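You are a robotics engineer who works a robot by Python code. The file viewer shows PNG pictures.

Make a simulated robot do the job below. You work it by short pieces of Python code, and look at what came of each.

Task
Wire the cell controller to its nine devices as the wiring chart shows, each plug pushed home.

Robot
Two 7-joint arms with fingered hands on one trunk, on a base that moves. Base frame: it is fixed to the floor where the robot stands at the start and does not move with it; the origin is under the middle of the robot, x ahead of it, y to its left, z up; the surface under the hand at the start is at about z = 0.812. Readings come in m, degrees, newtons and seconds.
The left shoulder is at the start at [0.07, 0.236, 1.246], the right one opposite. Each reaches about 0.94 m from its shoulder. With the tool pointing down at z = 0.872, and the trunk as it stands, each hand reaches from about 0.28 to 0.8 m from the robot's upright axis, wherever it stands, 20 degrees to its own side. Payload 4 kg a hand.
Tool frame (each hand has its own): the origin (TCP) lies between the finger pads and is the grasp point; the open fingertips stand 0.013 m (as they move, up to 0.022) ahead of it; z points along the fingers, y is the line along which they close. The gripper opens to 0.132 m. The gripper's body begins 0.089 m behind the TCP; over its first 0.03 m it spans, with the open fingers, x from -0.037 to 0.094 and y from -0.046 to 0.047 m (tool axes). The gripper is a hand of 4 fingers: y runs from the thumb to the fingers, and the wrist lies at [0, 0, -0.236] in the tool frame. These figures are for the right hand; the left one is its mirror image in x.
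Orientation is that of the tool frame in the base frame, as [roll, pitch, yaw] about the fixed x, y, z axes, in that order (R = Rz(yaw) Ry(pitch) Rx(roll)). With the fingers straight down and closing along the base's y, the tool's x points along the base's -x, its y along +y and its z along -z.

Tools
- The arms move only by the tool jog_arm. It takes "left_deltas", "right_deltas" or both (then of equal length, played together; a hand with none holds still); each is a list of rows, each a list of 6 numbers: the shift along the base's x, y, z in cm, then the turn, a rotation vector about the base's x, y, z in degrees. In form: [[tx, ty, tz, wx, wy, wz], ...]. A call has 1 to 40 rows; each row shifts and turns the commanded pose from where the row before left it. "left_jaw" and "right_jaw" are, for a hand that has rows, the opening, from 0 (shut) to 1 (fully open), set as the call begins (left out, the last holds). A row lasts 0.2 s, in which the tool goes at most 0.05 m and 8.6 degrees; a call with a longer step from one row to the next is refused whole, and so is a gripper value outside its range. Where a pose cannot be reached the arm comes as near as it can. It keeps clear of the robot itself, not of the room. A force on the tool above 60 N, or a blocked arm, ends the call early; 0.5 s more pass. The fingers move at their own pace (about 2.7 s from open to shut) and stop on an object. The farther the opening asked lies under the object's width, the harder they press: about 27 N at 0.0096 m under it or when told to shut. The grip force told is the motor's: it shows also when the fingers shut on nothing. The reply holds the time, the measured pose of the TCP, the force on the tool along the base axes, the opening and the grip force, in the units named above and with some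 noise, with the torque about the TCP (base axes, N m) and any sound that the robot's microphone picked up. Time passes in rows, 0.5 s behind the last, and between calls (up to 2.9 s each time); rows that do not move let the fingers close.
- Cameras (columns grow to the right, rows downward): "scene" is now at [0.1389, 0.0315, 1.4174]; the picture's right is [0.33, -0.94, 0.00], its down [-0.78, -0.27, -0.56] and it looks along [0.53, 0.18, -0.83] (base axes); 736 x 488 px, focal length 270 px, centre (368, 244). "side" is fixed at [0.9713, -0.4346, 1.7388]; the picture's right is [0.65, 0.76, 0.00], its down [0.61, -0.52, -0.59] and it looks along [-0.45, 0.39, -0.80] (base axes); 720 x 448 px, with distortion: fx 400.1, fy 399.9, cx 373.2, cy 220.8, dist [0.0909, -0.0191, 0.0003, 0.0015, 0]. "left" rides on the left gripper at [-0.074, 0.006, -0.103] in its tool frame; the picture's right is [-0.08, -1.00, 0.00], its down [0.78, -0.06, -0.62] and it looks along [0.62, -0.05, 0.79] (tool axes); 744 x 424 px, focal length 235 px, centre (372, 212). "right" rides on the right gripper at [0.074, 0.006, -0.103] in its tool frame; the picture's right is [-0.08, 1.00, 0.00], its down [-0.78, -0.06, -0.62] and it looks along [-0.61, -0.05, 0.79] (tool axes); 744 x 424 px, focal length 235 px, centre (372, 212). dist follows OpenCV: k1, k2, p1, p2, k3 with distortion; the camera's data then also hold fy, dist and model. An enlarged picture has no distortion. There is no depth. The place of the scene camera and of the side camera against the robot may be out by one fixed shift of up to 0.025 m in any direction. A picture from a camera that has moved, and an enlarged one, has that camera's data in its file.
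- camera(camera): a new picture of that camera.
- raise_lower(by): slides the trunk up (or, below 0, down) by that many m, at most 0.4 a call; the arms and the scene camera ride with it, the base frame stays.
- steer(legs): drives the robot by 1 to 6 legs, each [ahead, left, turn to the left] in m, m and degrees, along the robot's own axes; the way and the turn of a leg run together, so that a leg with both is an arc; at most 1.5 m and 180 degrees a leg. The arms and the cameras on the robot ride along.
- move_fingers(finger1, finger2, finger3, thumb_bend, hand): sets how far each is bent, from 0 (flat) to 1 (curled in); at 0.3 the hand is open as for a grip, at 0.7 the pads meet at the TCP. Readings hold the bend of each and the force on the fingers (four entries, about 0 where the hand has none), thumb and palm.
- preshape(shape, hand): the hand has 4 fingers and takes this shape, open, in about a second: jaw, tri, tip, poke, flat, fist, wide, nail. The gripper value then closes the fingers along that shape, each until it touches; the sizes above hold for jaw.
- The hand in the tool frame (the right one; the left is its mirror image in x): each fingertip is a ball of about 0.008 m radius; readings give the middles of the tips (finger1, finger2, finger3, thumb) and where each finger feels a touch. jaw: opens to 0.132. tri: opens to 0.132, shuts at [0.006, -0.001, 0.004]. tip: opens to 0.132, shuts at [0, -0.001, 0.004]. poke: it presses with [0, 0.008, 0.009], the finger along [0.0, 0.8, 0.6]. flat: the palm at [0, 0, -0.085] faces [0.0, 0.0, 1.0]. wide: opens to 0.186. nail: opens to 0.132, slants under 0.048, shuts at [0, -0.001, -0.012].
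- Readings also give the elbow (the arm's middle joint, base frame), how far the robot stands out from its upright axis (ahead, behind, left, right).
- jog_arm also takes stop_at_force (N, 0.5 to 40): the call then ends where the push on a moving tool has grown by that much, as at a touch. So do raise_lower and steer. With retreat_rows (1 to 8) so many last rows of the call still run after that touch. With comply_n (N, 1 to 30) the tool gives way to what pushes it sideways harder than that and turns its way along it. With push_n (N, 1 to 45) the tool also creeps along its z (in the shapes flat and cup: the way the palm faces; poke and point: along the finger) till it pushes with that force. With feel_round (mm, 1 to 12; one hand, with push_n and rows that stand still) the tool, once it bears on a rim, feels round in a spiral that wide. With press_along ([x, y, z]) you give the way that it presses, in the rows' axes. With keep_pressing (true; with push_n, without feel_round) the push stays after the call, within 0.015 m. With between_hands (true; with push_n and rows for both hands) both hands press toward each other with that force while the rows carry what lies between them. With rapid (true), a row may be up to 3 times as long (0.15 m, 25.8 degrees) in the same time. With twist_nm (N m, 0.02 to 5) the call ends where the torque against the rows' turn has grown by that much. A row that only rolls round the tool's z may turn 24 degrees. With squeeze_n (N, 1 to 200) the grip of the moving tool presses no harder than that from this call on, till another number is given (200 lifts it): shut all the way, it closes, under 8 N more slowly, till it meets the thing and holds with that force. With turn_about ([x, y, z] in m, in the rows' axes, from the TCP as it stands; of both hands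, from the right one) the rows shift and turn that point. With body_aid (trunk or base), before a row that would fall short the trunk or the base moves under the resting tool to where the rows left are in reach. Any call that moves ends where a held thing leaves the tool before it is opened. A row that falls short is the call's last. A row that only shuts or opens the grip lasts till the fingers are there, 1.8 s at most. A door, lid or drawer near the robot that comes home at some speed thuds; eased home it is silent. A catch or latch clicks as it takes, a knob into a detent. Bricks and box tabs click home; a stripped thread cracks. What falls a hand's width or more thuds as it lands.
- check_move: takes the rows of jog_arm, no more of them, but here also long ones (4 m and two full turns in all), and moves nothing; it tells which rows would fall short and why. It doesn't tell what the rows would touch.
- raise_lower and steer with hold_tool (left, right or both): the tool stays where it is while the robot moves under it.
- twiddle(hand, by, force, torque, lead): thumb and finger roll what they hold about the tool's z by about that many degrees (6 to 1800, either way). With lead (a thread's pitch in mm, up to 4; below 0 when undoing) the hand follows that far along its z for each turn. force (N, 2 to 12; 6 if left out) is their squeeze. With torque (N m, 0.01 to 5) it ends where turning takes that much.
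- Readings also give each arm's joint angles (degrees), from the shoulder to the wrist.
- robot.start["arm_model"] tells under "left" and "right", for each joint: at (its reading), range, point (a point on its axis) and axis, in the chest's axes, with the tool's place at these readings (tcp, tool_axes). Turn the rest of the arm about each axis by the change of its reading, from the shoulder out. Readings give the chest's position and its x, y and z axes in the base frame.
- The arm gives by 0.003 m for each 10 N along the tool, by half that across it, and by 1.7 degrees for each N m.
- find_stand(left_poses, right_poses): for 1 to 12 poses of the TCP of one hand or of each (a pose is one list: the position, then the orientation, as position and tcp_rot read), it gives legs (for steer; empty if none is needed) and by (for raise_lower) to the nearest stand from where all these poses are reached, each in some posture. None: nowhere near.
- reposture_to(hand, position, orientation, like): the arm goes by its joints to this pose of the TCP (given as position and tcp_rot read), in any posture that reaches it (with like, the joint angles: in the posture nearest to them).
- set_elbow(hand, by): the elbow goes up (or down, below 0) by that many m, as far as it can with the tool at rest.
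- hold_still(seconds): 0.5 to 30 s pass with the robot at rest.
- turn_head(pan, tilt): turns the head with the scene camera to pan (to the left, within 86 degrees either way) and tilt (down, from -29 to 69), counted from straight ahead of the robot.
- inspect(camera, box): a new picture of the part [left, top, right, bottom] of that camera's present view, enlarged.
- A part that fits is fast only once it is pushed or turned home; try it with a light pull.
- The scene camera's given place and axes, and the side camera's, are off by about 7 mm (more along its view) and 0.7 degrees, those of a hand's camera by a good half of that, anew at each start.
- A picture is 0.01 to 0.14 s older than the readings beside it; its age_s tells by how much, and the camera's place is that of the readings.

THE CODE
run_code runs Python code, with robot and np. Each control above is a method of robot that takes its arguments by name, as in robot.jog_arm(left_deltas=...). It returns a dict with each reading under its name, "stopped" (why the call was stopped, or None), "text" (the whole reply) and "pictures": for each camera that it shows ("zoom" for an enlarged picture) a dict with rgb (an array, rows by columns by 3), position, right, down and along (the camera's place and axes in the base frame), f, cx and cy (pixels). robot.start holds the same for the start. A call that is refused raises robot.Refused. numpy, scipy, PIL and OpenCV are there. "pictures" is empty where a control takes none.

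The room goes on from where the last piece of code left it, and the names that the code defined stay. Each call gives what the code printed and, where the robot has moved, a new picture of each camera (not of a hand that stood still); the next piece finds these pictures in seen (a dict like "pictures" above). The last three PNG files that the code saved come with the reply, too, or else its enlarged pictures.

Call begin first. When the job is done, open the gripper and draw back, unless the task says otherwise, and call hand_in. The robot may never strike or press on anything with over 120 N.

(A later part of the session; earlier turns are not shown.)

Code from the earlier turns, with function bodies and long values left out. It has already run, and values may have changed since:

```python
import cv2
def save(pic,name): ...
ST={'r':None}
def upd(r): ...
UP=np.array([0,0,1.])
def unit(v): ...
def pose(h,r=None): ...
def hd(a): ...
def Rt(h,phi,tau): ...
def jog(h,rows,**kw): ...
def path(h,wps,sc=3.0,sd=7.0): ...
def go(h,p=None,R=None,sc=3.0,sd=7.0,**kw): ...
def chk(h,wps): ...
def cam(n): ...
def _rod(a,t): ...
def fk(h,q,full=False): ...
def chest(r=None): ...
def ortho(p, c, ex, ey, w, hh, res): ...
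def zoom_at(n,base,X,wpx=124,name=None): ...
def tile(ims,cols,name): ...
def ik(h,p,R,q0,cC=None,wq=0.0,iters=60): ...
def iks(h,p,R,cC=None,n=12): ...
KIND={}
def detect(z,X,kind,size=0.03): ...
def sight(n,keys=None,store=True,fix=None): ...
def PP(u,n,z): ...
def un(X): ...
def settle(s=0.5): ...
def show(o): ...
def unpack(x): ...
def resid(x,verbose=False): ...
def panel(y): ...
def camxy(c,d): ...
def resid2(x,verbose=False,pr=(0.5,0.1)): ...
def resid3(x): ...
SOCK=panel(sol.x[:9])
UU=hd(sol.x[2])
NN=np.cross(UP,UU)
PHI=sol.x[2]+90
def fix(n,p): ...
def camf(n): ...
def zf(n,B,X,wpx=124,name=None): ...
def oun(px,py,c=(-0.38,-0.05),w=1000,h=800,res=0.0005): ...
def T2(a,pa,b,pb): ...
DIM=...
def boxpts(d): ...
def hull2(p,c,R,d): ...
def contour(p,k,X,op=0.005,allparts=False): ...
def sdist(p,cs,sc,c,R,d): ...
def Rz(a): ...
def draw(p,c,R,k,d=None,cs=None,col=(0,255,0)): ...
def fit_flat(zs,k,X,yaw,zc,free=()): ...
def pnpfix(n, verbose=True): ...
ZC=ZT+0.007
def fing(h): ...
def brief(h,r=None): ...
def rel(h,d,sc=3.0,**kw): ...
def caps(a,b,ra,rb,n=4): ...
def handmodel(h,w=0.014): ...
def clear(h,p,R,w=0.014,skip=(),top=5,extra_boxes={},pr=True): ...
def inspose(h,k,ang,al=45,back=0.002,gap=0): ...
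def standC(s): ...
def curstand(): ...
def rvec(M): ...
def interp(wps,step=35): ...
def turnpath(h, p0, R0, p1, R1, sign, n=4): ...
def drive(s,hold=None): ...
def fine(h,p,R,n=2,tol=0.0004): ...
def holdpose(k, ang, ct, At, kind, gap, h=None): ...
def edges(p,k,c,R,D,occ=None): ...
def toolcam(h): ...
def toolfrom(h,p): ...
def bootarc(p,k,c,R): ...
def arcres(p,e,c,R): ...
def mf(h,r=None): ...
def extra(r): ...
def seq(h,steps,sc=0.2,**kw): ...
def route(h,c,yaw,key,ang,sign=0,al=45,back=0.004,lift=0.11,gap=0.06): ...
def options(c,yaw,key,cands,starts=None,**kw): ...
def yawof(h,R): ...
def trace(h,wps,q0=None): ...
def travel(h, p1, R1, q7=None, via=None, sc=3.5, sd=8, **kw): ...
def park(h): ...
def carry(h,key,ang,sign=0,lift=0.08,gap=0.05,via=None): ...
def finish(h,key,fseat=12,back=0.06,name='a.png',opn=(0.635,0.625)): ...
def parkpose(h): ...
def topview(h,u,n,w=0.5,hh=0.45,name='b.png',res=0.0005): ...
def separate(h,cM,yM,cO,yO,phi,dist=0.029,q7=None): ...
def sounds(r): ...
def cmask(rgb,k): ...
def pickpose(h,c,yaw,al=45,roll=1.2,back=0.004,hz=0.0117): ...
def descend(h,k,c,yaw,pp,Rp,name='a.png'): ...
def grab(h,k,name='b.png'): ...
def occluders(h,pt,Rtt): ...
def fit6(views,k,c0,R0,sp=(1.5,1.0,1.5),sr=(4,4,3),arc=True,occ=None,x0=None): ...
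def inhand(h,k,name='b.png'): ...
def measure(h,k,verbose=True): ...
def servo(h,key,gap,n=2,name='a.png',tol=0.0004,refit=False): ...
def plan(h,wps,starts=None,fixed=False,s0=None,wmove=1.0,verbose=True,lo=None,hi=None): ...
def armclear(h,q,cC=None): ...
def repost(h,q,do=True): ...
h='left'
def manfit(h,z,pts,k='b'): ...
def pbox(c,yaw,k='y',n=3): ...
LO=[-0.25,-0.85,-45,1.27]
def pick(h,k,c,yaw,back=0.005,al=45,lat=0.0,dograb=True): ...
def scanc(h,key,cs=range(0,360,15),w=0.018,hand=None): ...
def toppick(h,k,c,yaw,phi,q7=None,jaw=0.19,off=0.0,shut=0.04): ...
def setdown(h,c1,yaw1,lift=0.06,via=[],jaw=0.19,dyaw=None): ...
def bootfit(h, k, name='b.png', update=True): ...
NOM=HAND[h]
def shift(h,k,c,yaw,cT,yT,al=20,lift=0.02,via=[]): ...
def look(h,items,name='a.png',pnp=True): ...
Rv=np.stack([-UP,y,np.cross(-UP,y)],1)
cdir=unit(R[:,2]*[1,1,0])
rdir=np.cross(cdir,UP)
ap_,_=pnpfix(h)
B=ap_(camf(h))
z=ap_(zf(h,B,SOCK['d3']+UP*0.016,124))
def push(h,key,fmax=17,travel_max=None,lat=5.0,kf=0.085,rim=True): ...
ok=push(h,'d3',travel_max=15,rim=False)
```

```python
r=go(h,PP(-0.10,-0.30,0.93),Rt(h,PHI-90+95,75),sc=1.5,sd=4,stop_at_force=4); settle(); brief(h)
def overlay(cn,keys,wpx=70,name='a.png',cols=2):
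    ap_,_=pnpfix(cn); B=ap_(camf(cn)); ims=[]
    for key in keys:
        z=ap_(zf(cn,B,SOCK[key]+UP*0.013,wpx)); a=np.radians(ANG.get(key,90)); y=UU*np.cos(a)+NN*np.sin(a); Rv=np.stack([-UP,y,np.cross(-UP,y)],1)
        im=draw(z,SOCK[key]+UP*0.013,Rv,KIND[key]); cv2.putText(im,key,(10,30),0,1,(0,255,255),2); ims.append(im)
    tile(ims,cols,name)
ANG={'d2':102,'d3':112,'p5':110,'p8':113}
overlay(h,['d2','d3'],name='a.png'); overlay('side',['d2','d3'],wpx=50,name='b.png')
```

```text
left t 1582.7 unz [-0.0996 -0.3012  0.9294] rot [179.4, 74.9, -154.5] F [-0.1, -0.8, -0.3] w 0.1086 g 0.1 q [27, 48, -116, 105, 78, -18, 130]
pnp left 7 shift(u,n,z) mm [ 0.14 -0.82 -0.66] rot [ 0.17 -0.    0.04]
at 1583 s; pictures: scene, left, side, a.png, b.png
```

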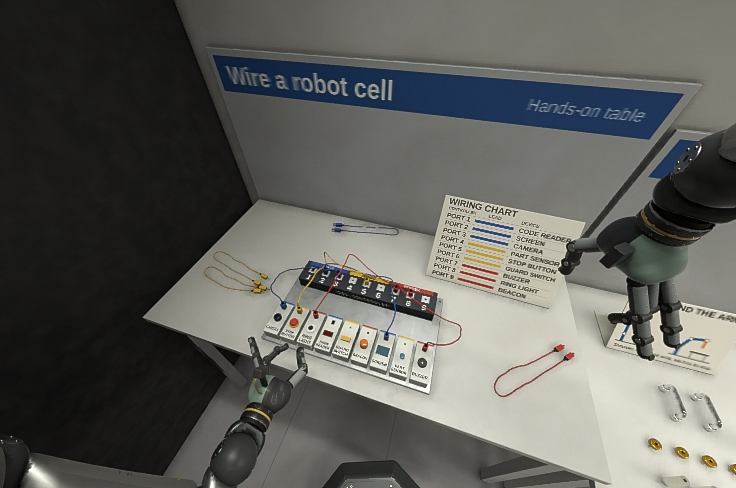

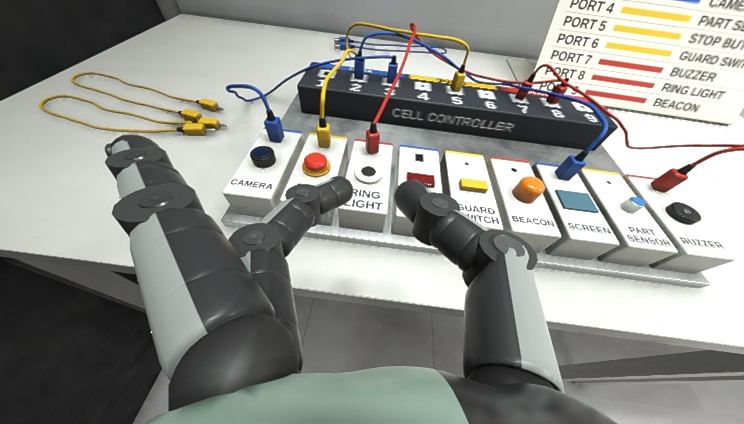

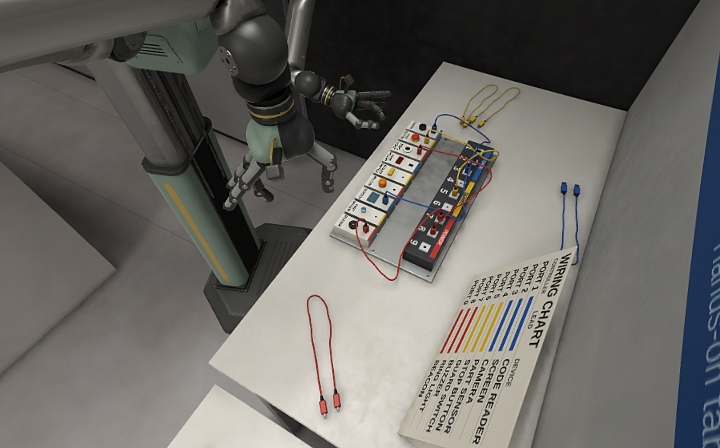

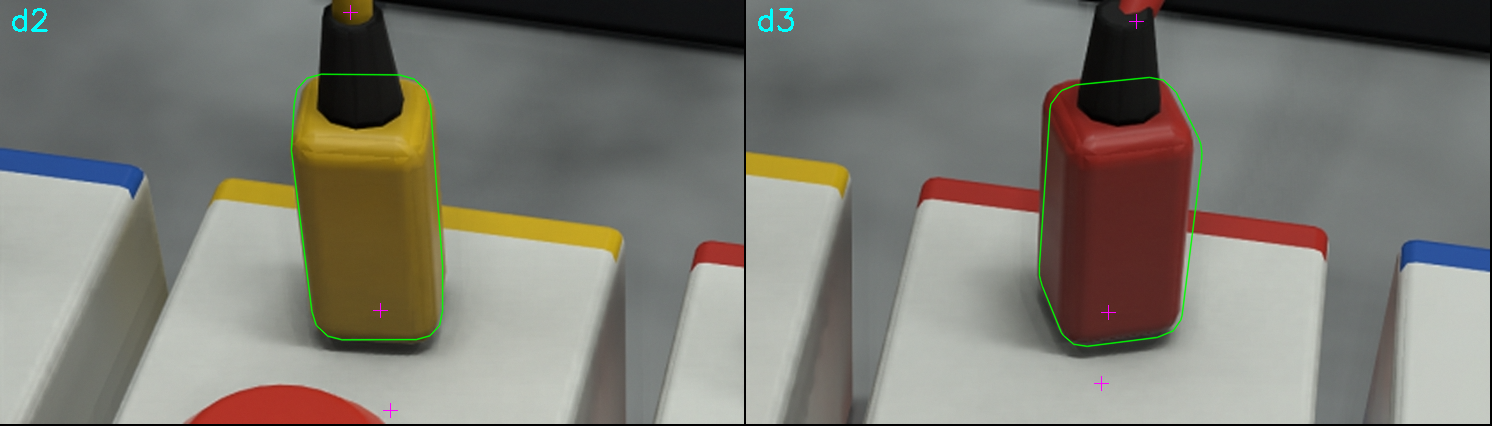

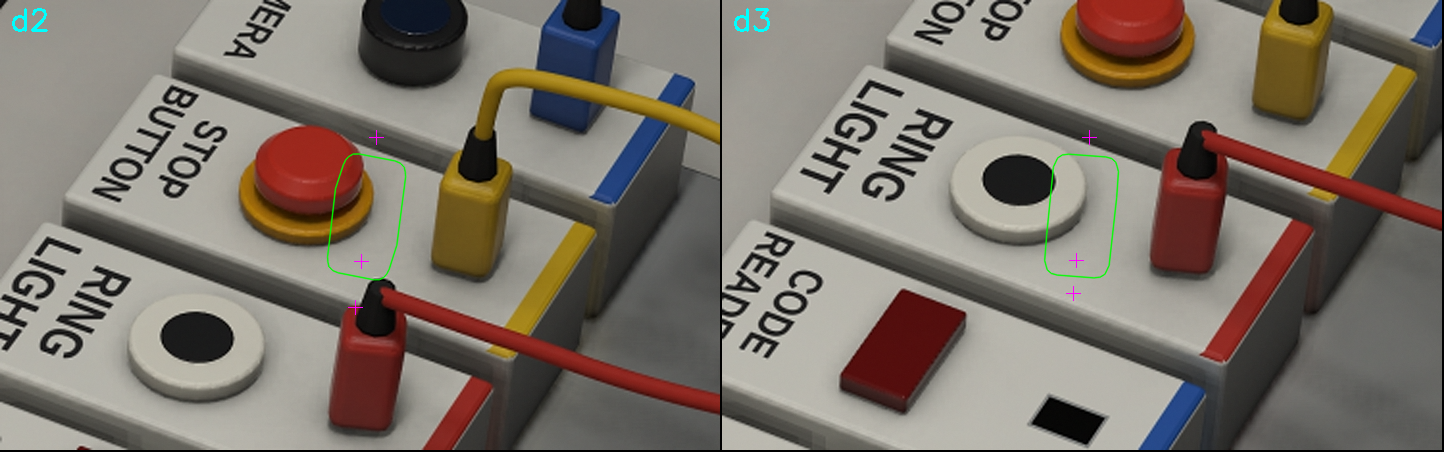

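```python
go(h,PP(-0.10,-0.25,1.10),Rt(h,PHI-90+95,45),sc=2); r=upd(robot.preshape(shape='tip',hand=h)); brief(h)
c=PP(-0.22,0.267,ZC); yaw=PHI-90+190; cT=PP(-0.33,0.14,ZC); yT=PHI-90+145
Rq=Rt(h,yaw,0); P=c*[1,1,0]+UP*0.8145; clear(h,P,Rq,0.024,skip=('table',),top=3)
wp=[(P+UP*0.12,Rq),(P,Rq),(cT+UP*0.007,Rt(h,yT,0))]
res=plan(h,wp,wmove=0.3,lo=LO,starts=[[80,40,-110,70,-50,10,-30]])
print(un(np.array(ST['r']['left_elbow'])))
```

```text
>> left hand out of reach, approached as far as the arm can: row 8 (row 8: joint 7 at its end (1 is at the shoulder); short by 0.009 m and 1.0 degrees)
left t 1585.8 unz [-0.1001 -0.2567  1.0736] rot [-179.7, 50.0, -153.4] F [-0.7, 0.5, -0.2] w 0.0506 g 0.1 q [55, 69, -97, 141, 2, -60, 171]
clear: wallB/thumb 32.2, wallB/palm 41.7, wallB/wrist 43.0
left cost 0.5 stand [ -0.13  -0.48 -40.63   1.42] margin 25 q0 [85, 60, -118, 66, -59, 11, -30] qN [64, 74, -117, 83, -37, -1, -74]
[-0.3604 -0.6435  1.3284]
at 1586 s; pictures: scene, left, side
```

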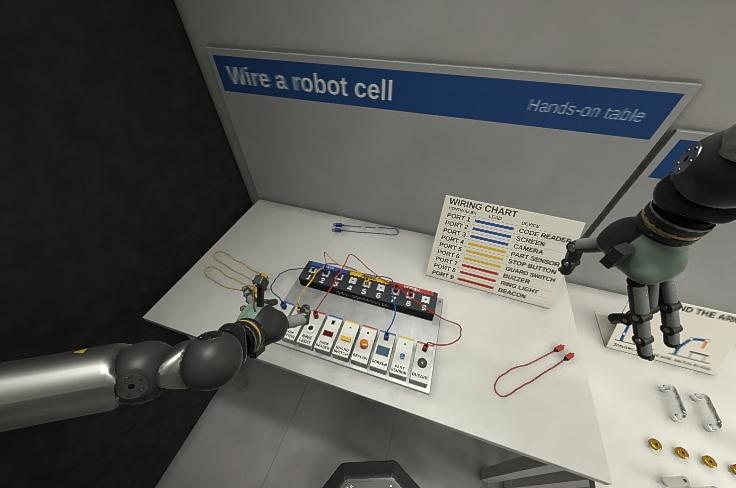

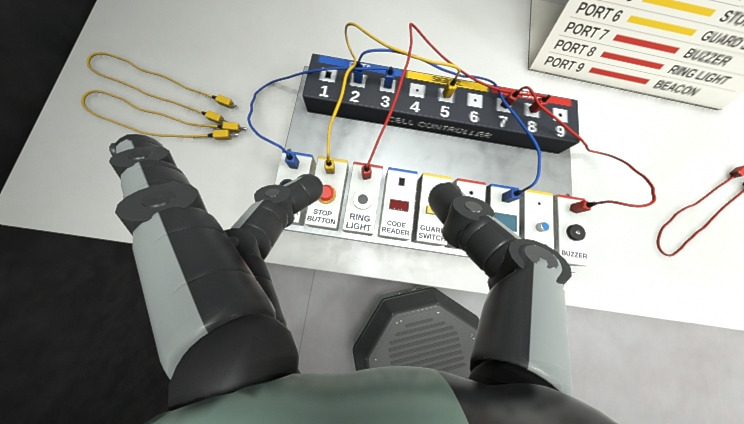

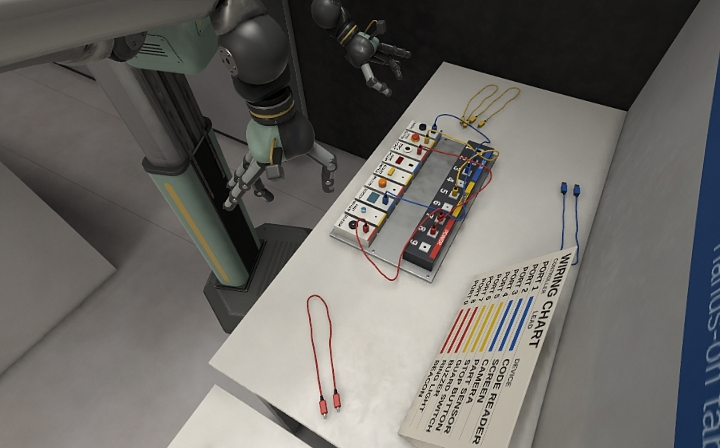

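```python
p0,R0=pose(h)
r=jog(h,path(h,turnpath(h,p0,R0,PP(-0.13,-0.03,1.10),Rt(h,PHI-90+330,10),1,3),sc=3,sd=7)); brief(h)
r=travel(h,PP(-0.15,0.02,1.10),Rt(h,PHI-90+195,0),q7=-30); brief(h)
drive([0.05,-0.50,0,1.40],hold='left')
go(h,PP(-0.20,0.14,1.05),None)
drive([-0.10,-0.485,-33,1.39],hold='left'); brief(h)
r=upd(robot.turn_head(pan=40,tilt=48))
go(h,PP(-0.20,0.255,0.96),Rt(h,PHI-90+190,0),sc=1.5); settle(); brief(h)
o=look(h,[('b',PP(-0.22,0.267,ZC),PHI-90+190),('b',PP(-0.228,0.302,ZC),PHI-90+190)],name='b.png')
```

```text
>> left hand out of reach, approached as far as the arm can: row 3 (row 3: joint 5, 7 at its end (1 is at the shoulder); short by 0.006 m and 3.0 degrees)
left t 1590.7 unz [-0.1033 -0.2313  1.0751] rot [168.8, 42.9, -173.6] F [0.2, -0.3, -0.2] w 0.1314 g 0.0 q [6, 28, -7, 134, -84, -61, 173]
   >> left hand out of reach, approached as far as the arm can: row 31 (row 31: joint 3 at its end (1 is at the shoulder); short by 0.007 m and 6.0 degrees)
left t 1598.0 unz [-0.1486  0.0071  1.0991] rot [-178.6, -2.2, -40.1] F [-0.6, 0.0, 0.2] w 0.1314 g 0.1 q [96, -7, -144, 24, -64, 52, -39]
stand [ 0.0507 -0.5023  0.2129  1.4086]
stand [ -0.0976  -0.488  -33.0558   1.3926]
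left t 1618.2 unz [-0.1965  0.143   1.0495] rot [-178.4, -2.2, -39.9] F [0.4, 0.5, -0.2] w 0.1314 g 0.0 q [107, 70, -116, 106, -76, 1, 7]
left t 1623.3 unz [-0.1991  0.2549  0.96  ] rot [179.8, -0.1, -58.5] F [-0.4, -0.7, -0.5] w 0.1314 g 0.2 q [93, 52, -122, 67, -63, 13, -29]
pnp left 1 shift(u,n,z) mm [ 0.1  -0.01  0.22] rot [-0.02  0.01  0.  ]
b [-0.2165  0.2656  0.8073] yaw 125.4 panel 194.0 err 0.12
b [-0.226   0.2987  0.8073] yaw 124.5 panel 193.2 err 0.15
at 1623 s; pictures: scene, right, left, side, b.png
```

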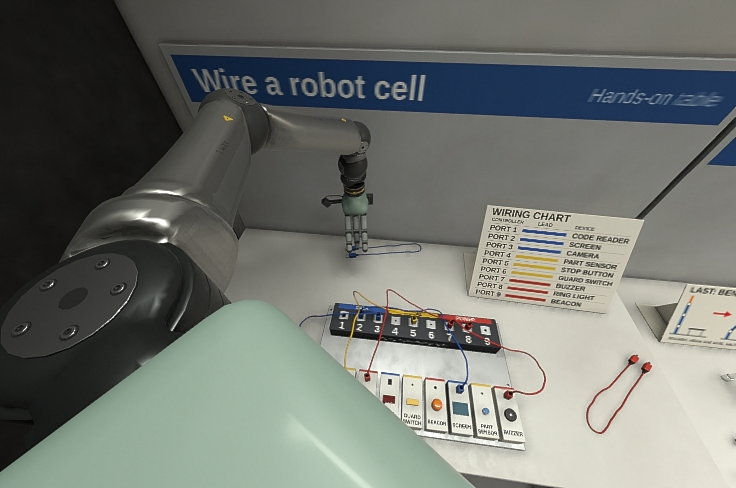

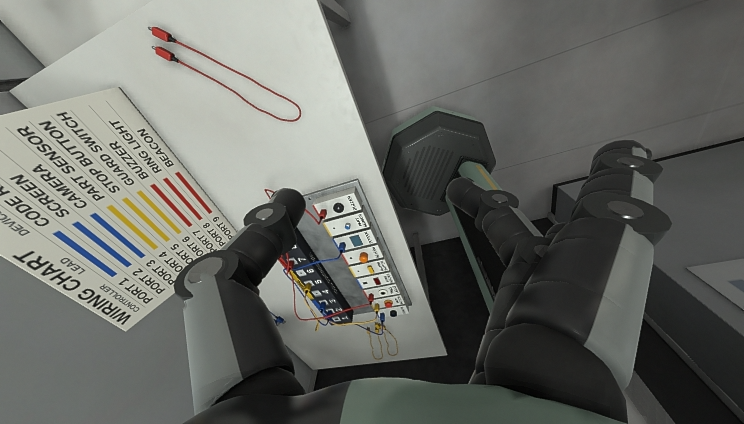

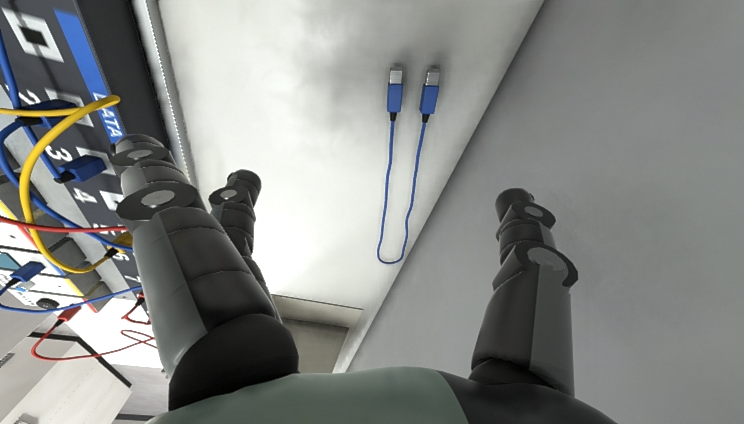

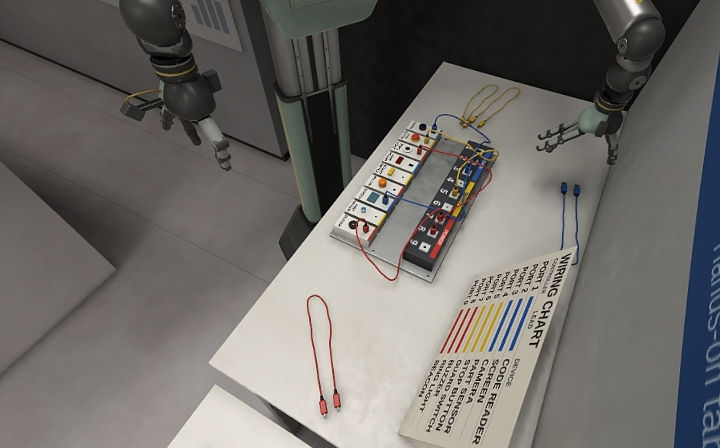

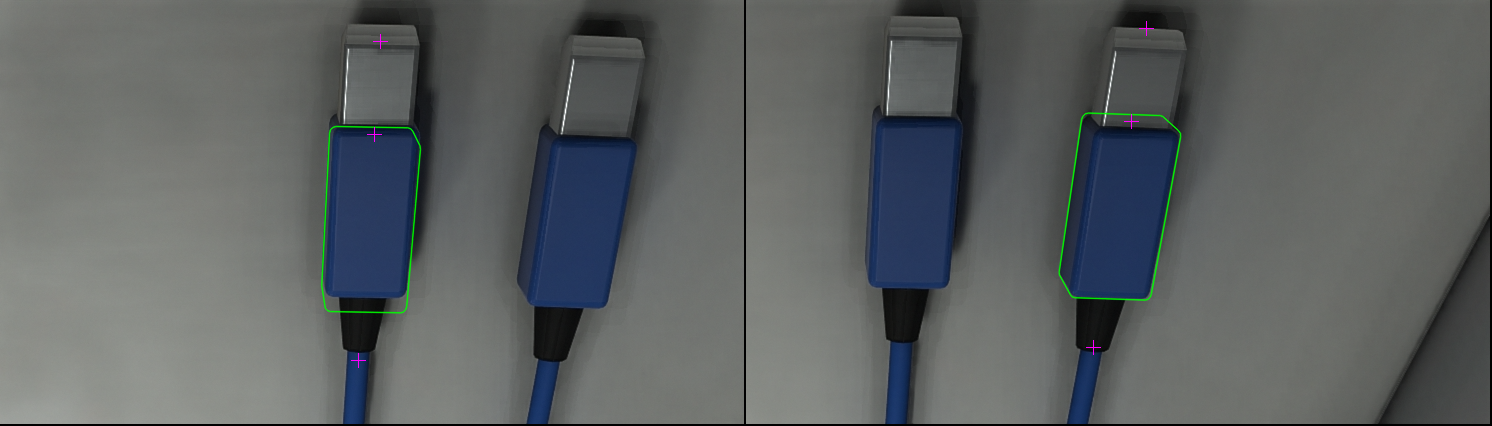

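```python
r=jog(h,[[0]*6]*12,jaw=0.16); fing(h)
c,yaw=o[0]; c=c+hd(yaw)*0.002
ok=toppick(h,'b',c,yaw,yaw,jaw=0.16,off=-0.0015); print(ok); brief(h)
```

```text
tip w 0.0217 g 0.0 [[-0.023, 0.0975, -0.0082], [-0.0004, 0.0176, 0.0054], [0.0231, 0.1024, -0.0111], [-0.0003, -0.0197, 0.0029]] [0.05, 0.64, 0.01, 0.63] [0.0, 0.1, 0.0, 0.1, 0.1, 0.1]
clear: wallB/thumb 37.5, wallB/palm 44.9, wallB/wrist 47.7
left t 1629.5 unz [-0.2188  0.2605  0.9338] rot [-179.9, 0.3, -55.0] F [0.1, 0.0, -0.2] w 0.0217 g 0.0 q [90, 52, -122, 63, -61, 13, -28]
b [-0.2181  0.2659  0.8073] yaw 125.1 panel 193.8 err 0.17
   >> stopped in row 11 (left hand): the force on the tool changed by as much as was asked; the commanded pose now lies on the row's line, as far along as the tool got
touch z 0.8154 [ 0.2 -0.7  1.4]
tip w 0.011 g 16.6 [[-0.0234, 0.0779, 0.0038], [-0.0001, 0.0118, 0.0043], [0.0227, 0.0781, 0.0043], [0.0001, -0.0138, 0.0027]] [0.26, 0.68, 0.26, 0.67] [0.0, 14.6, 0.0, 0.1, 14.6, 0.1]
True
left t 1642.7 unz [-0.2173  0.262   0.8139] rot [180.0, -0.1, -54.5] F [-0.4, 0.0, 0.0] w 0.011 g 16.6 q [72, 41, -121, 43, -48, 19, -30]
at 1643 s; pictures: scene, left, side, c.png, a.png
```

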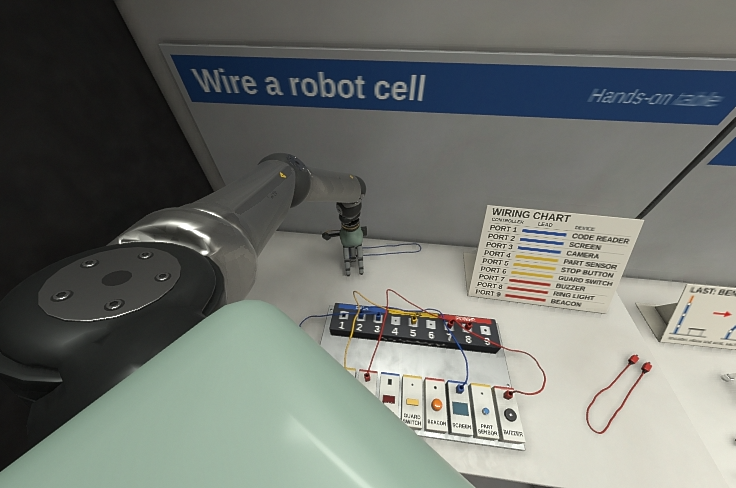

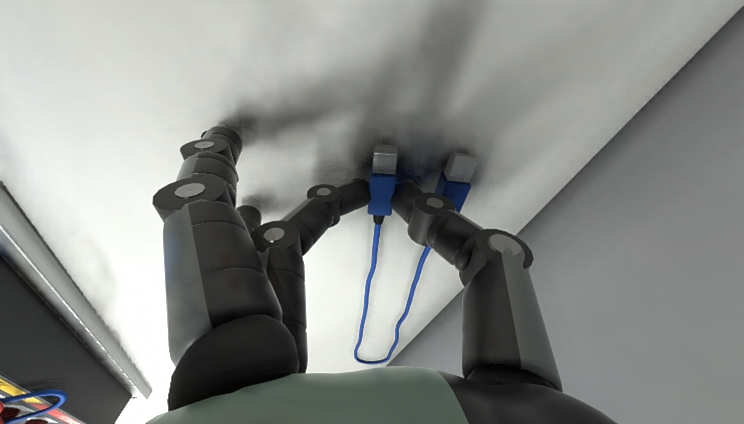

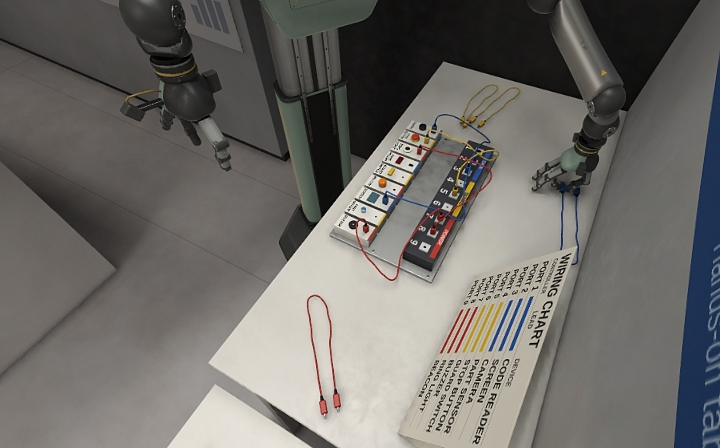

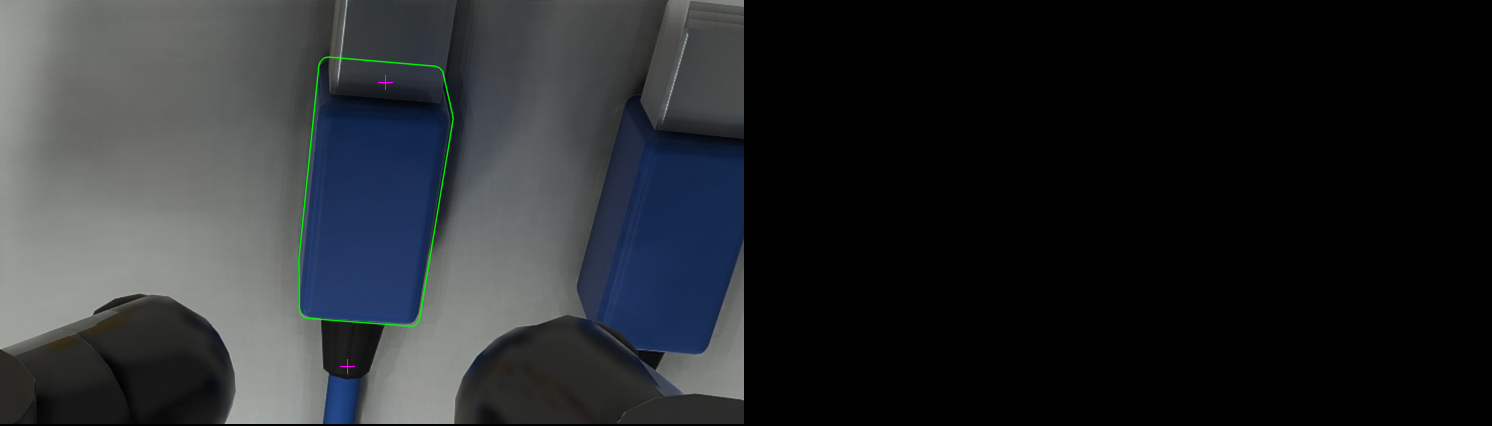

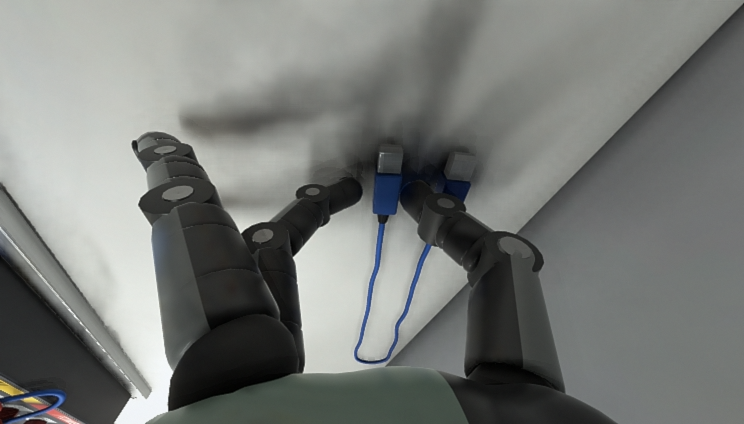

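```python
cT=PP(-0.33,0.16,ZC); yT=PHI-90+148
setdown(h,cT,yT,lift=0.03); print(un(np.array(ST['r']['left_elbow'])))
(c,yaw),=look(h,[('b',cT,yT)],name='b.png',pnp=False)
topview(h,-0.25,0.2,0.5,0.36,'a.png')
pp,Rp=pickpose(h,c,yaw,back=0.005); clear(h,pp,Rp,0.024,skip=('table',),top=3)
res=plan(h,[(pp+UP*0.12,Rp),(pp,Rp),(pp+UP*0.2,Rp)],wmove=0.3,lo=LO,starts=[[60,30,-80,70,-20,-50,30]])
pi_,Ri=holdpose('d4',180,*NOM,'b',0.0,h); clear(h,pi_,Ri,0.018,skip=('dev4',),top=6)
res2=plan(h,[(pi_+UP*0.15,Ri),(pi_,Ri)],wmove=0.2,lo=LO,starts=[[64,15,-116,40,-51,-39,-91],[37,34,-53,50,-25,-70,-139]],hi=[0.62,-0.48,60,1.45])
```

```text
>> stopped in row 10 (left hand): the force on the tool changed by as much as was asked; the commanded pose now lies on the row's line, as far along as the tool got
down z 0.8135 [-0.2  0.1  0.3]
left t 1653.9 unz [-0.3333  0.1564  0.9263] rot [-179.8, 0.0, -100.2] F [0.3, -0.3, 1.1] w 0.0241 g 0.1 q [91, 79, -120, 91, -60, 0, -76]
[-0.4897 -0.0424  1.3777]
b [-0.3316  0.1543  0.8073] yaw 97.7 panel 166.3 err 0.13
clear: ctrl/palm 50.2, plate/palm 56.0, plate/cam 57.9
left cost 0.3 stand [  0.36  -0.51 -32.65   1.27] margin 28 q0 [-11, 43, 54, 76, 16, -78, -47] qN [-12, 47, 58, 81, 15, -87, -50]
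clear: feat4/ftip 11.6, dev5/outer 13.9, feat4/fing 16.4, dev5/ttip 20.7, dev5/thumb 21.6, dev5/fing 24.1
left cost 0.4 stand [ 0.62 -0.63 16.1   1.44] margin 26 q0 [38, 37, -32, 72, -46, -89, -142] qN [43, 31, -60, 45, -23, -67, -142]
left cost 2.9 stand [ -0.11  -0.48 -45.     1.27] margin 11 q0 [125, 3, -132, 124, -66, 52, 50] qN [100, 1, -136, 110, -70, 34, 48]
at 1654 s; pictures: scene, left, side, b.png, a.png
```

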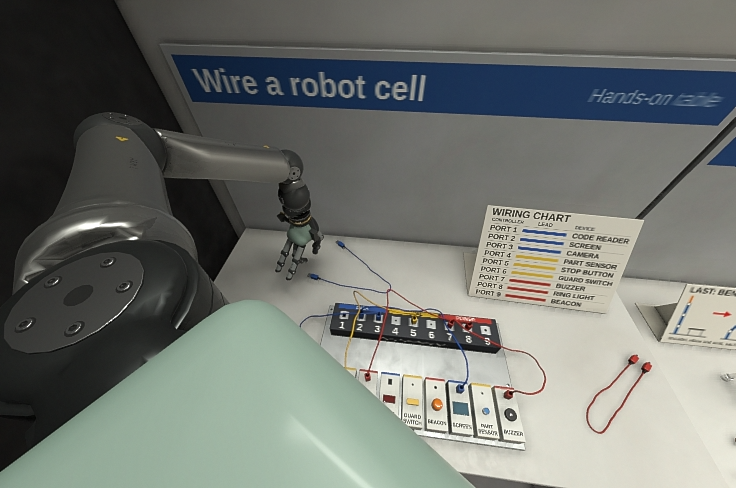

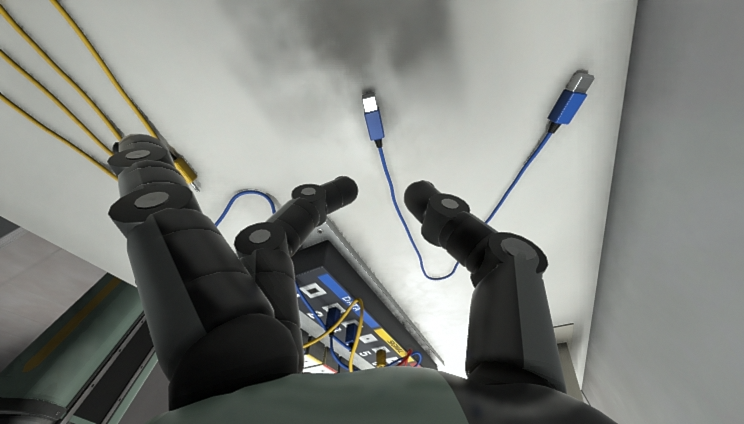

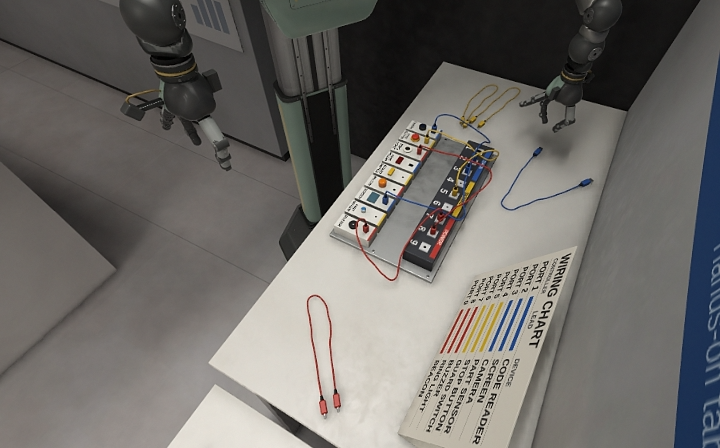

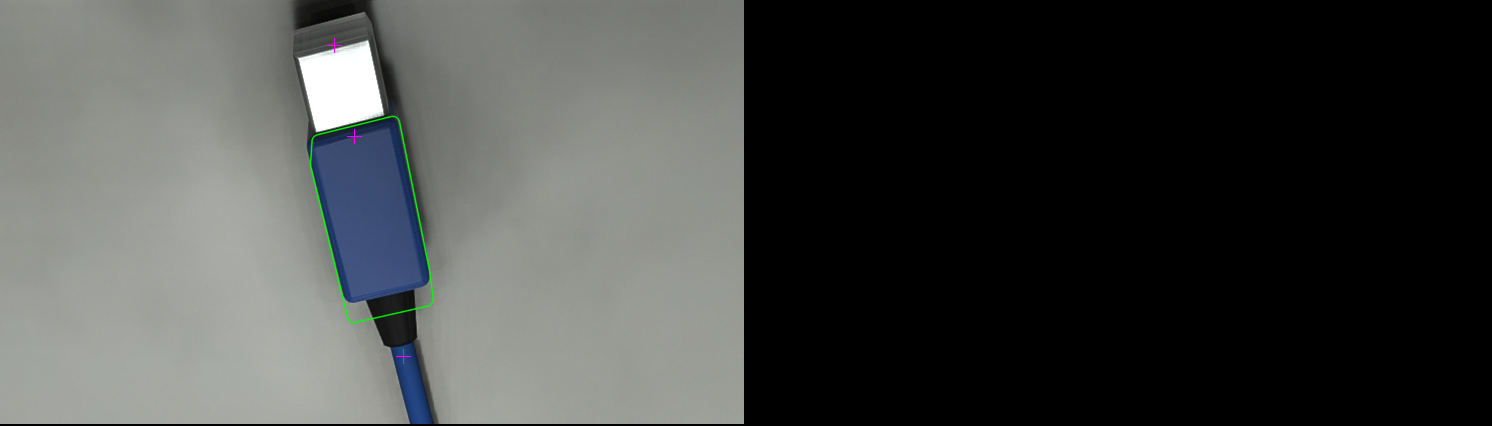

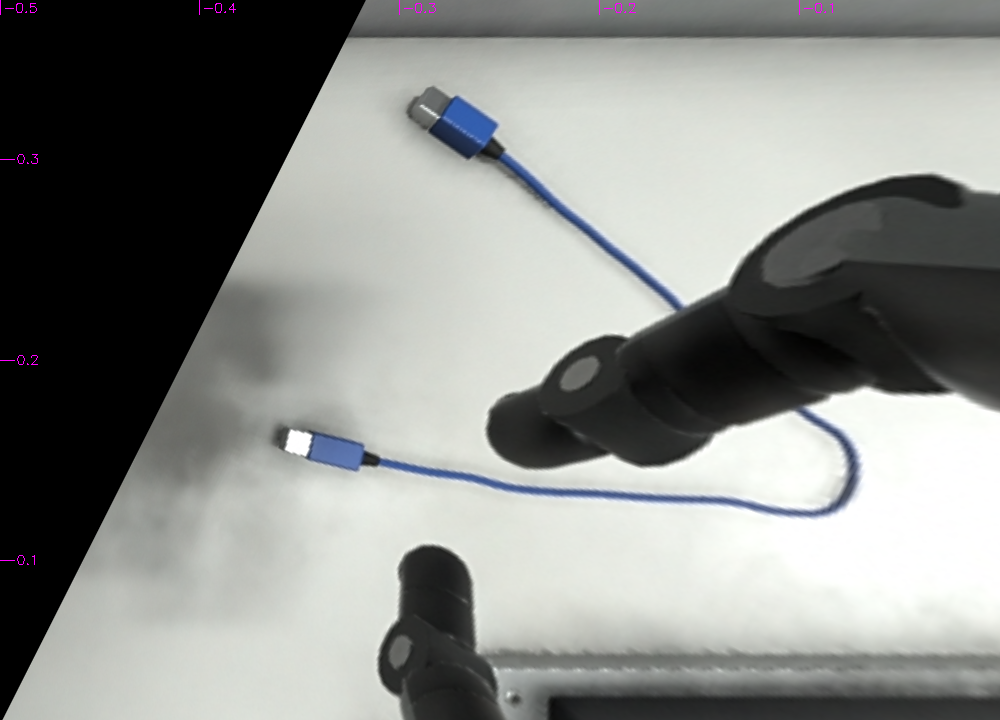

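```python
c=c+hd(yaw)*0.0025
pp,Rp=pickpose(h,c,yaw,back=0.005)
for s0 in ([0.35,-0.5,20,1.35],[0.25,-0.5,0,1.35]):
    res=plan(h,[(pp+UP*0.12,Rp),(pp,Rp),(pp+UP*0.2,Rp)],wmove=0.3,lo=LO,s0=s0,starts=[[60,30,-80,70,-20,-50,60],[30,30,-20,60,0,-60,0],[80,20,-110,60,-40,-40,90]])
r=upd(robot.turn_head(pan=-20,tilt=30)); save(cam('scene'),'a.png'); r=upd(robot.turn_head(pan=10,tilt=48))
```

```text
left cost 124.5 stand [ -0.25  -0.48 -45.     1.45] margin 0 q0 [7, 36, -21, 87, 8, -114, 34] qN [97, 33, -147, 98, -82, -3, -172]
left cost 4031.5 stand [-0.25 -0.48 13.17  1.27] margin 0 q0 [58, -23, -63, 41, 1, -110, 21] qN [117, -23, -147, 40, 84, 115, -77]
left cost 4031.5 stand [-0.25 -0.48 13.17  1.27] margin 0 q0 [58, -23, -63, 41, 1, -110, 21] qN [117, -23, -147, 40, 84, 115, -77]
left cost 0.2 stand [  0.39  -0.48 -10.48   1.27] margin 28 q0 [18, 45, 12, 70, 14, -79, -40] qN [21, 48, 14, 75, 12, -87, -43]
left cost 0.2 stand [ 0.39 -0.48 -6.86  1.27] margin 27 q0 [23, 44, 4, 68, 13, -79, -37] qN [27, 47, 5, 74, 11, -88, -40]
left cost 0.7 stand [  0.41  -0.48 -10.58   1.28] margin 18 q0 [90, 69, -114, 55, -57, -30, 74] qN [105, 72, -119, 59, -66, -31, 72]
at 1657 s; pictures: scene, side, a.png
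```

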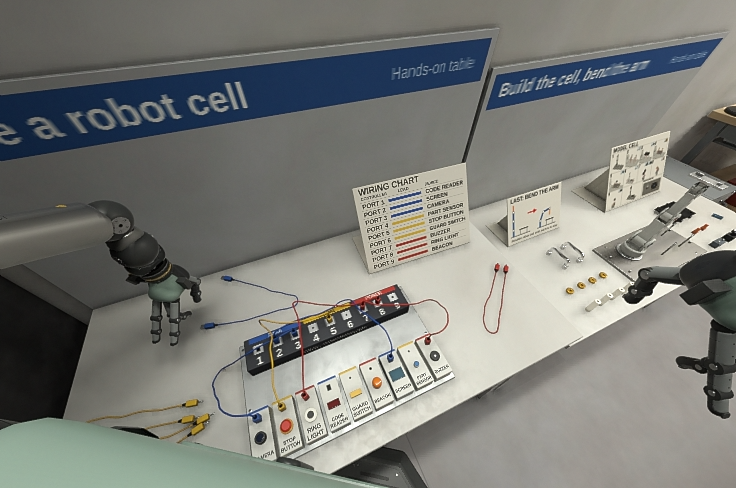

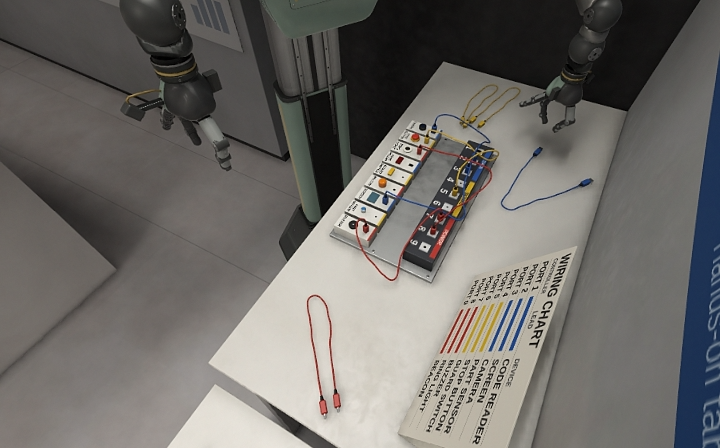

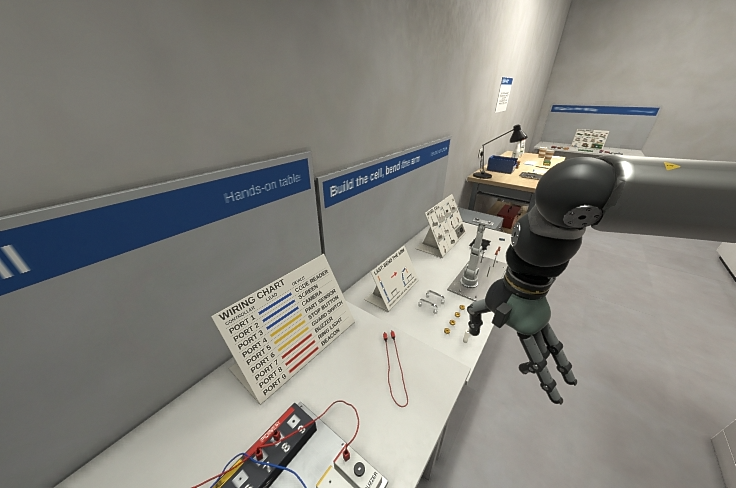

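```python
res=plan(h,[(pp+UP*0.12,Rp),(pp,Rp),(pp+UP*0.2,Rp)],wmove=0.3,lo=[-0.25,-0.85,-45,1.34],s0=[0.35,-0.5,-5,1.36],starts=[[50,45,-50,60,-20,-60,20],[80,50,-110,60,-40,-40,70]])
for cst,s,Q,m in res:
    cC=standC(s); print(un(cC[0]+cC[1]@fk(h,Q[1],True)[2][3]))
go(h,PP(-0.22,0.08,1.10),None,sc=2)
drive([0.10,-0.49,-10,1.36],hold='left'); brief(h)
r=travel(h,PP(-0.25,0.10,1.10),Rt(h,PHI-90+280,-20),q7=40); brief(h)
drive([0.34,-0.485,-8,1.345],hold='left'); brief(h)
r=upd(robot.turn_head(pan=35,tilt=45))
r=travel(h,pp+UP*0.14,Rp,q7=50,jaw=0.18); brief(h); print(un(np.array(ST['r']['left_elbow'])))
tr=trace(h,[(pp,Rp)]); print(tr[-1])
```

```text
left cost 0.3 stand [  0.33  -0.48 -15.16   1.34] margin 27 q0 [6, 42, 13, 75, 19, -78, -34] qN [6, 46, 17, 83, 18, -88, -37]
left cost 0.3 stand [ 0.31 -0.48 -5.2   1.34] margin 26 q0 [22, 42, -10, 71, 7, -80, -17] qN [24, 44, -5, 79, 6, -89, -23]
[-0.0645 -0.2174  1.0768]
[-0.0948 -0.2213  1.0973]
   >> cut short: leg 1
   >> left hand out of reach, approached as far as the arm can: row 1
stand [ -0.0621  -0.4869 -33.0502   1.3876]
left t 1662.4 unz [-0.2213  0.081   1.0995] rot [-179.8, 0.0, -100.2] F [0.0, 0.0, -0.1] w 0.0241 g 0.2 q [145, 79, -146, 120, -84, 6, -52]
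   >> left hand out of reach, approached as far as the arm can: row 2 (row 2: joint 3, 5 at its end (1 is at the shoulder); short by 0.003 m and 3.0 degrees)
left t 1663.0 unz [-0.2209  0.0821  1.0981] rot [-178.5, 0.4, -90.2] F [0.4, -0.6, -1.4] w 0.0241 g 0.0 q [145, 80, -145, 121, -84, 5, -42]
   >> cut short: leg 1
   >> left hand out of reach, approached as far as the arm can: row 1
stand [ -0.0604  -0.4872 -33.0502   1.3863]
left t 1664.6 unz [-0.2202  0.0831  1.0981] rot [-178.6, 0.3, -90.4] F [0.1, -0.4, -0.1] w 0.0241 g 0.1 q [146, 80, -147, 121, -84, 5, -42]
left t 1673.0 unz [-0.324   0.1542  0.9566] rot [178.2, -44.9, 99.1] F [-0.2, -0.6, -1.3] w 0.0231 g 0.0 q [98, 47, -144, 94, -83, -17, 161]
[-0.2888  0.0383  1.393 ]
(array([  71.8441,   38.8723, -134.3704,   68.2554,  -71.4671,  -20.0958,  153.2452]), np.float64(6.302960633088185e-16), np.float64(12.532858630908109))
at 1673 s; pictures: scene, right, left, side
```

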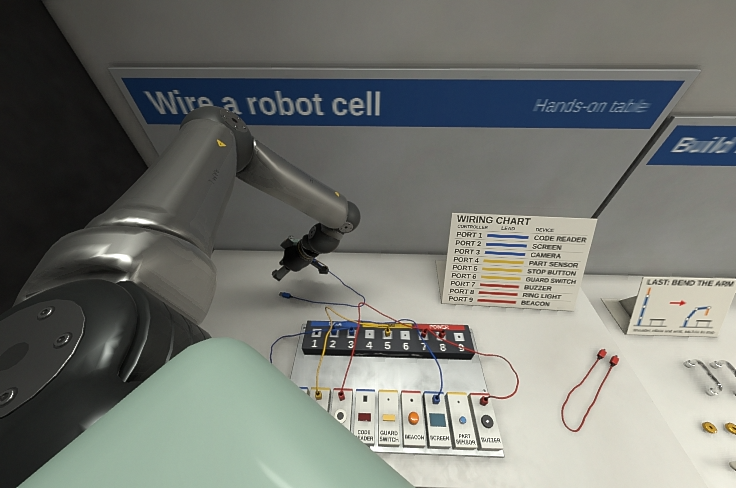

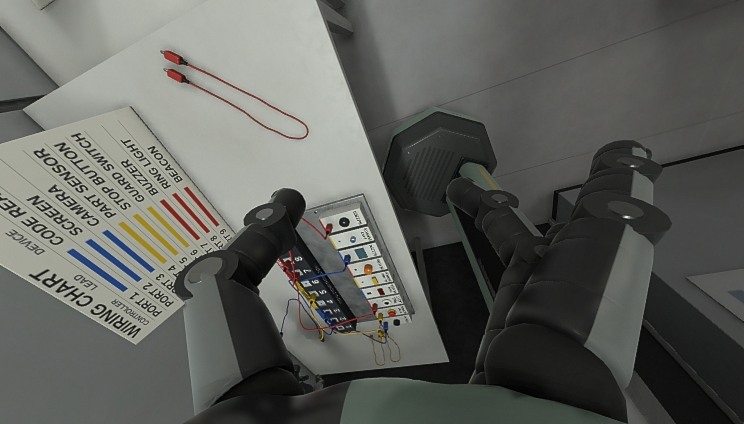

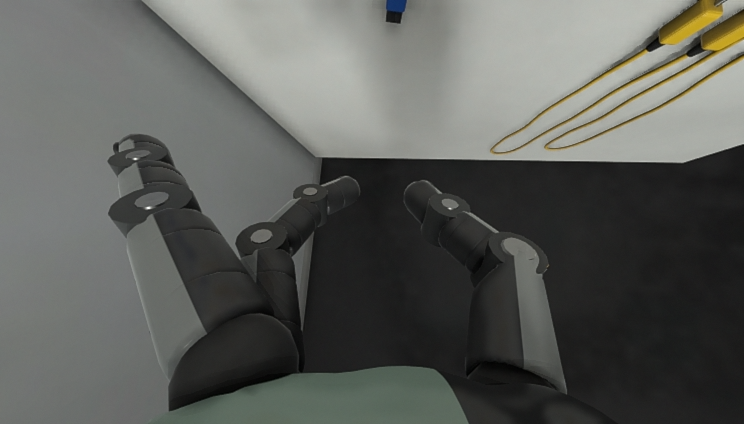

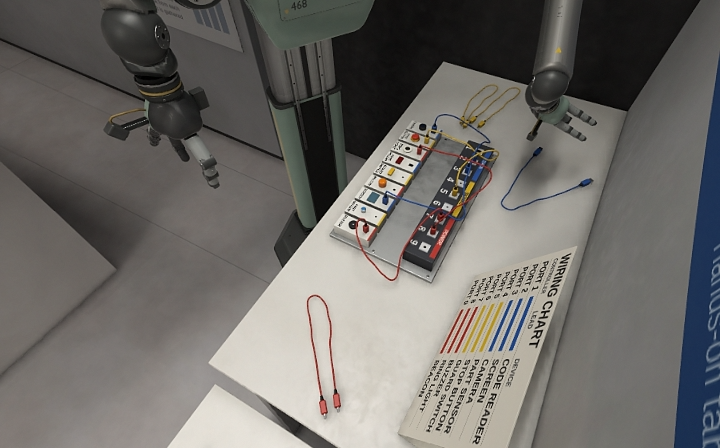

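```python
def drive(s,hold=None,turnfirst=False):
    s0=curstand(); c,C=chest(); legs=[]; dth=s[2]-s0[2]
    if turnfirst and abs(dth)>1.5: legs.append([0.,0.,float(dth)]); C=Rz(dth)@C
    d=C.T@(PP(s[0],s[1],0)-c*[1,1,0])
    if np.hypot(d[0],d[1])>0.012: legs.append([float(d[0]),float(d[1]),0.])
    if not turnfirst and abs(dth)>1.5: legs.append([0.,0.,float(dth)])
    kw={'hold_tool':hold} if hold else {}
    if legs: r=upd(robot.steer(legs=legs,**kw)); extra(r)
    s1=curstand()
    if np.hypot(*(s1[:2]-np.array(s[:2])))>0.03 or abs(s1[2]-s[2])>4: print('stand',s1); brief('left'); raise RuntimeError('drive fell short')
    if abs(s[3]-s1[3])>0.012: r=upd(robot.raise_lower(by=float(s[3]-s1[3]),**kw)); extra(r)
    print('stand',curstand())
q0=np.array(ST['r']['left_joint angles'])
for s in ([-0.06,-0.487,-33,1.386],[0.1,-0.487,-33,1.386],[0.1,-0.487,-20,1.386],[0.2,-0.487,-20,1.386],[0.25,-0.487,-15,1.386],[-0.06,-0.55,-33,1.386],[0.1,-0.487,-20,1.445]):
    r_=plan(h,[(pp+UP*0.12,Rp),(pp,Rp)],starts=[q0],fixed=True,s0=s,verbose=False)[0]; print(s,round(r_[0],1),round(r_[3]),r_[2][0].round(),r_[2][-1].round())
```

```text
[-0.06, -0.487, -33, 1.386] 7.7 1 [  91.   48. -138.   89.  -83.  -20.  158.] [  69.   40. -128.   67.  -73.  -24.  151.]
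[0.1, -0.487, -33, 1.386] 2.2 8 [  85.   74. -128.   88.  -76.  -36.  134.] [  61.   61. -120.   69.  -60.  -33.  131.]
[0.1, -0.487, -20, 1.386] 2.4 8 [  87.   52. -131.   80.  -76.  -30.  134.] [  66.   43. -121.   58.  -64.  -32.  126.]
[0.2, -0.487, -20, 1.386] 0.5 17 [  82.   65. -122.   76.  -67.  -36.  115.] [  62.   52. -117.   54.  -53.  -32.  111.]
[0.25, -0.487, -15, 1.386] 0.3 22 [  80.   62. -118.   68.  -62.  -36.  104.] [  61.   48. -116.   44.  -48.  -28.  101.]
[-0.06, -0.55, -33, 1.386] 4.5 4 [  88.   45. -135.   73.  -80.  -17.  145.] [  66.   35. -126.   47.  -70.  -19.  136.]
[0.1, -0.487, -20, 1.445] 1.0 14 [  76.   48. -126.   71.  -70.  -32.  131.] [  56.   35. -118.   41.  -56.  -28.  119.]
at 1673 s; pictures: none, as the robot has not moved
```

```python
r=upd(robot.raise_lower(by=0.058))
drive([0.09,-0.487,-15,1.445]); drive([0.26,-0.487,-15,1.445]); brief(h)
r=travel(h,pp+UP*0.19,Rp,q7=104); brief(h)
r=upd(robot.raise_lower(by=-0.06)); r=upd(robot.turn_head(pan=40,tilt=45))
go(h,pp+UP*0.10,Rp,sc=1.5); brief(h)
ok=pick(h,'b',c,yaw)
```

```text
stand [  0.0889  -0.4859 -14.9017   1.4449]
stand [  0.2624  -0.4858 -14.9251   1.4429]
left t 1679.3 unz [-0.1871  0.0395  1.0138] rot [178.4, -45.2, 116.9] F [-0.9, -0.7, -1.0] w 0.0231 g 0.1 q [97, 47, -143, 93, -83, -17, 161]
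left t 1681.5 unz [-0.3278  0.1545  1.0034] rot [178.2, -44.8, 99.2] F [0.9, 0.4, -0.3] w 0.0231 g 0.0 q [85, 63, -124, 70, -62, -34, 105]
left t 1684.6 unz [-0.326   0.154   0.9146] rot [178.8, -45.2, 98.4] F [0.1, 0.3, -0.6] w 0.0231 g 0.1 q [79, 60, -122, 66, -59, -34, 105]
b [-0.3351  0.155   0.8073] yaw 99.3 panel 167.9 err 0.21
seen off [ 0.  -0.3  0.   0.  -0.1  0.1] lateral fix -1.3 height 19.2
   >> stopped in row 13 (left hand): the force on the tool changed by as much as was asked; the commanded pose now lies on the row's line, as far along as the tool got
touch dz mm 0.4
F [-0.6  0.3  2.7] [0.0, 0.1, 0.1, 0.0, 2.9, 0.1] [None, None, None, [-0.0062, -0.0241, 0.0146]]
ok True
tip w 0.0093 g 12.0 [[-0.023, 0.0808, 0.0031], [-0.0001, 0.0095, 0.005], [0.0237, 0.078, 0.004], [-0.0003, -0.0142, 0.0031]] [0.25, 0.69, 0.26, 0.66] [0.0, 11.8, 0.0, 0.0, 11.8, 0.0]
tip w 0.0093 g 12.1 [[-0.0232, 0.0781, 0.0041], [-0.0001, 0.0095, 0.005], [0.0237, 0.078, 0.004], [-0.0003, -0.0142, 0.0031]] [0.26, 0.69, 0.26, 0.66] [0.1, 11.8, 0.0, 0.1, 11.7, 0.0]
fingers w 0.1065 g 11.5 [[-0.0227, 0.1035, -0.013], [-0.0001, 0.0095, 0.005], [0.023, 0.1032, -0.0131], [-0.0003, -0.0142, 0.0031]] [0.01, 0.69, 0.0, 0.66] [0.0, 11.8, 0.1, 0.0, 11.8, 0.0]
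fit [0.8 0.5 0.7 0.6 0.4 2.1] pinch in plug axes [-5.9 -0.6  4. ]
left t 1705.3 unz [-0.3258  0.1556  0.8428] rot [178.0, -45.0, 100.7] F [-0.1, -0.4, 0.0] w 0.1065 g 11.5 q [68, 51, -122, 51, -52, -28, 106]
at 1705 s; pictures: scene, right, left, side, c.png, a.png, b.png
```

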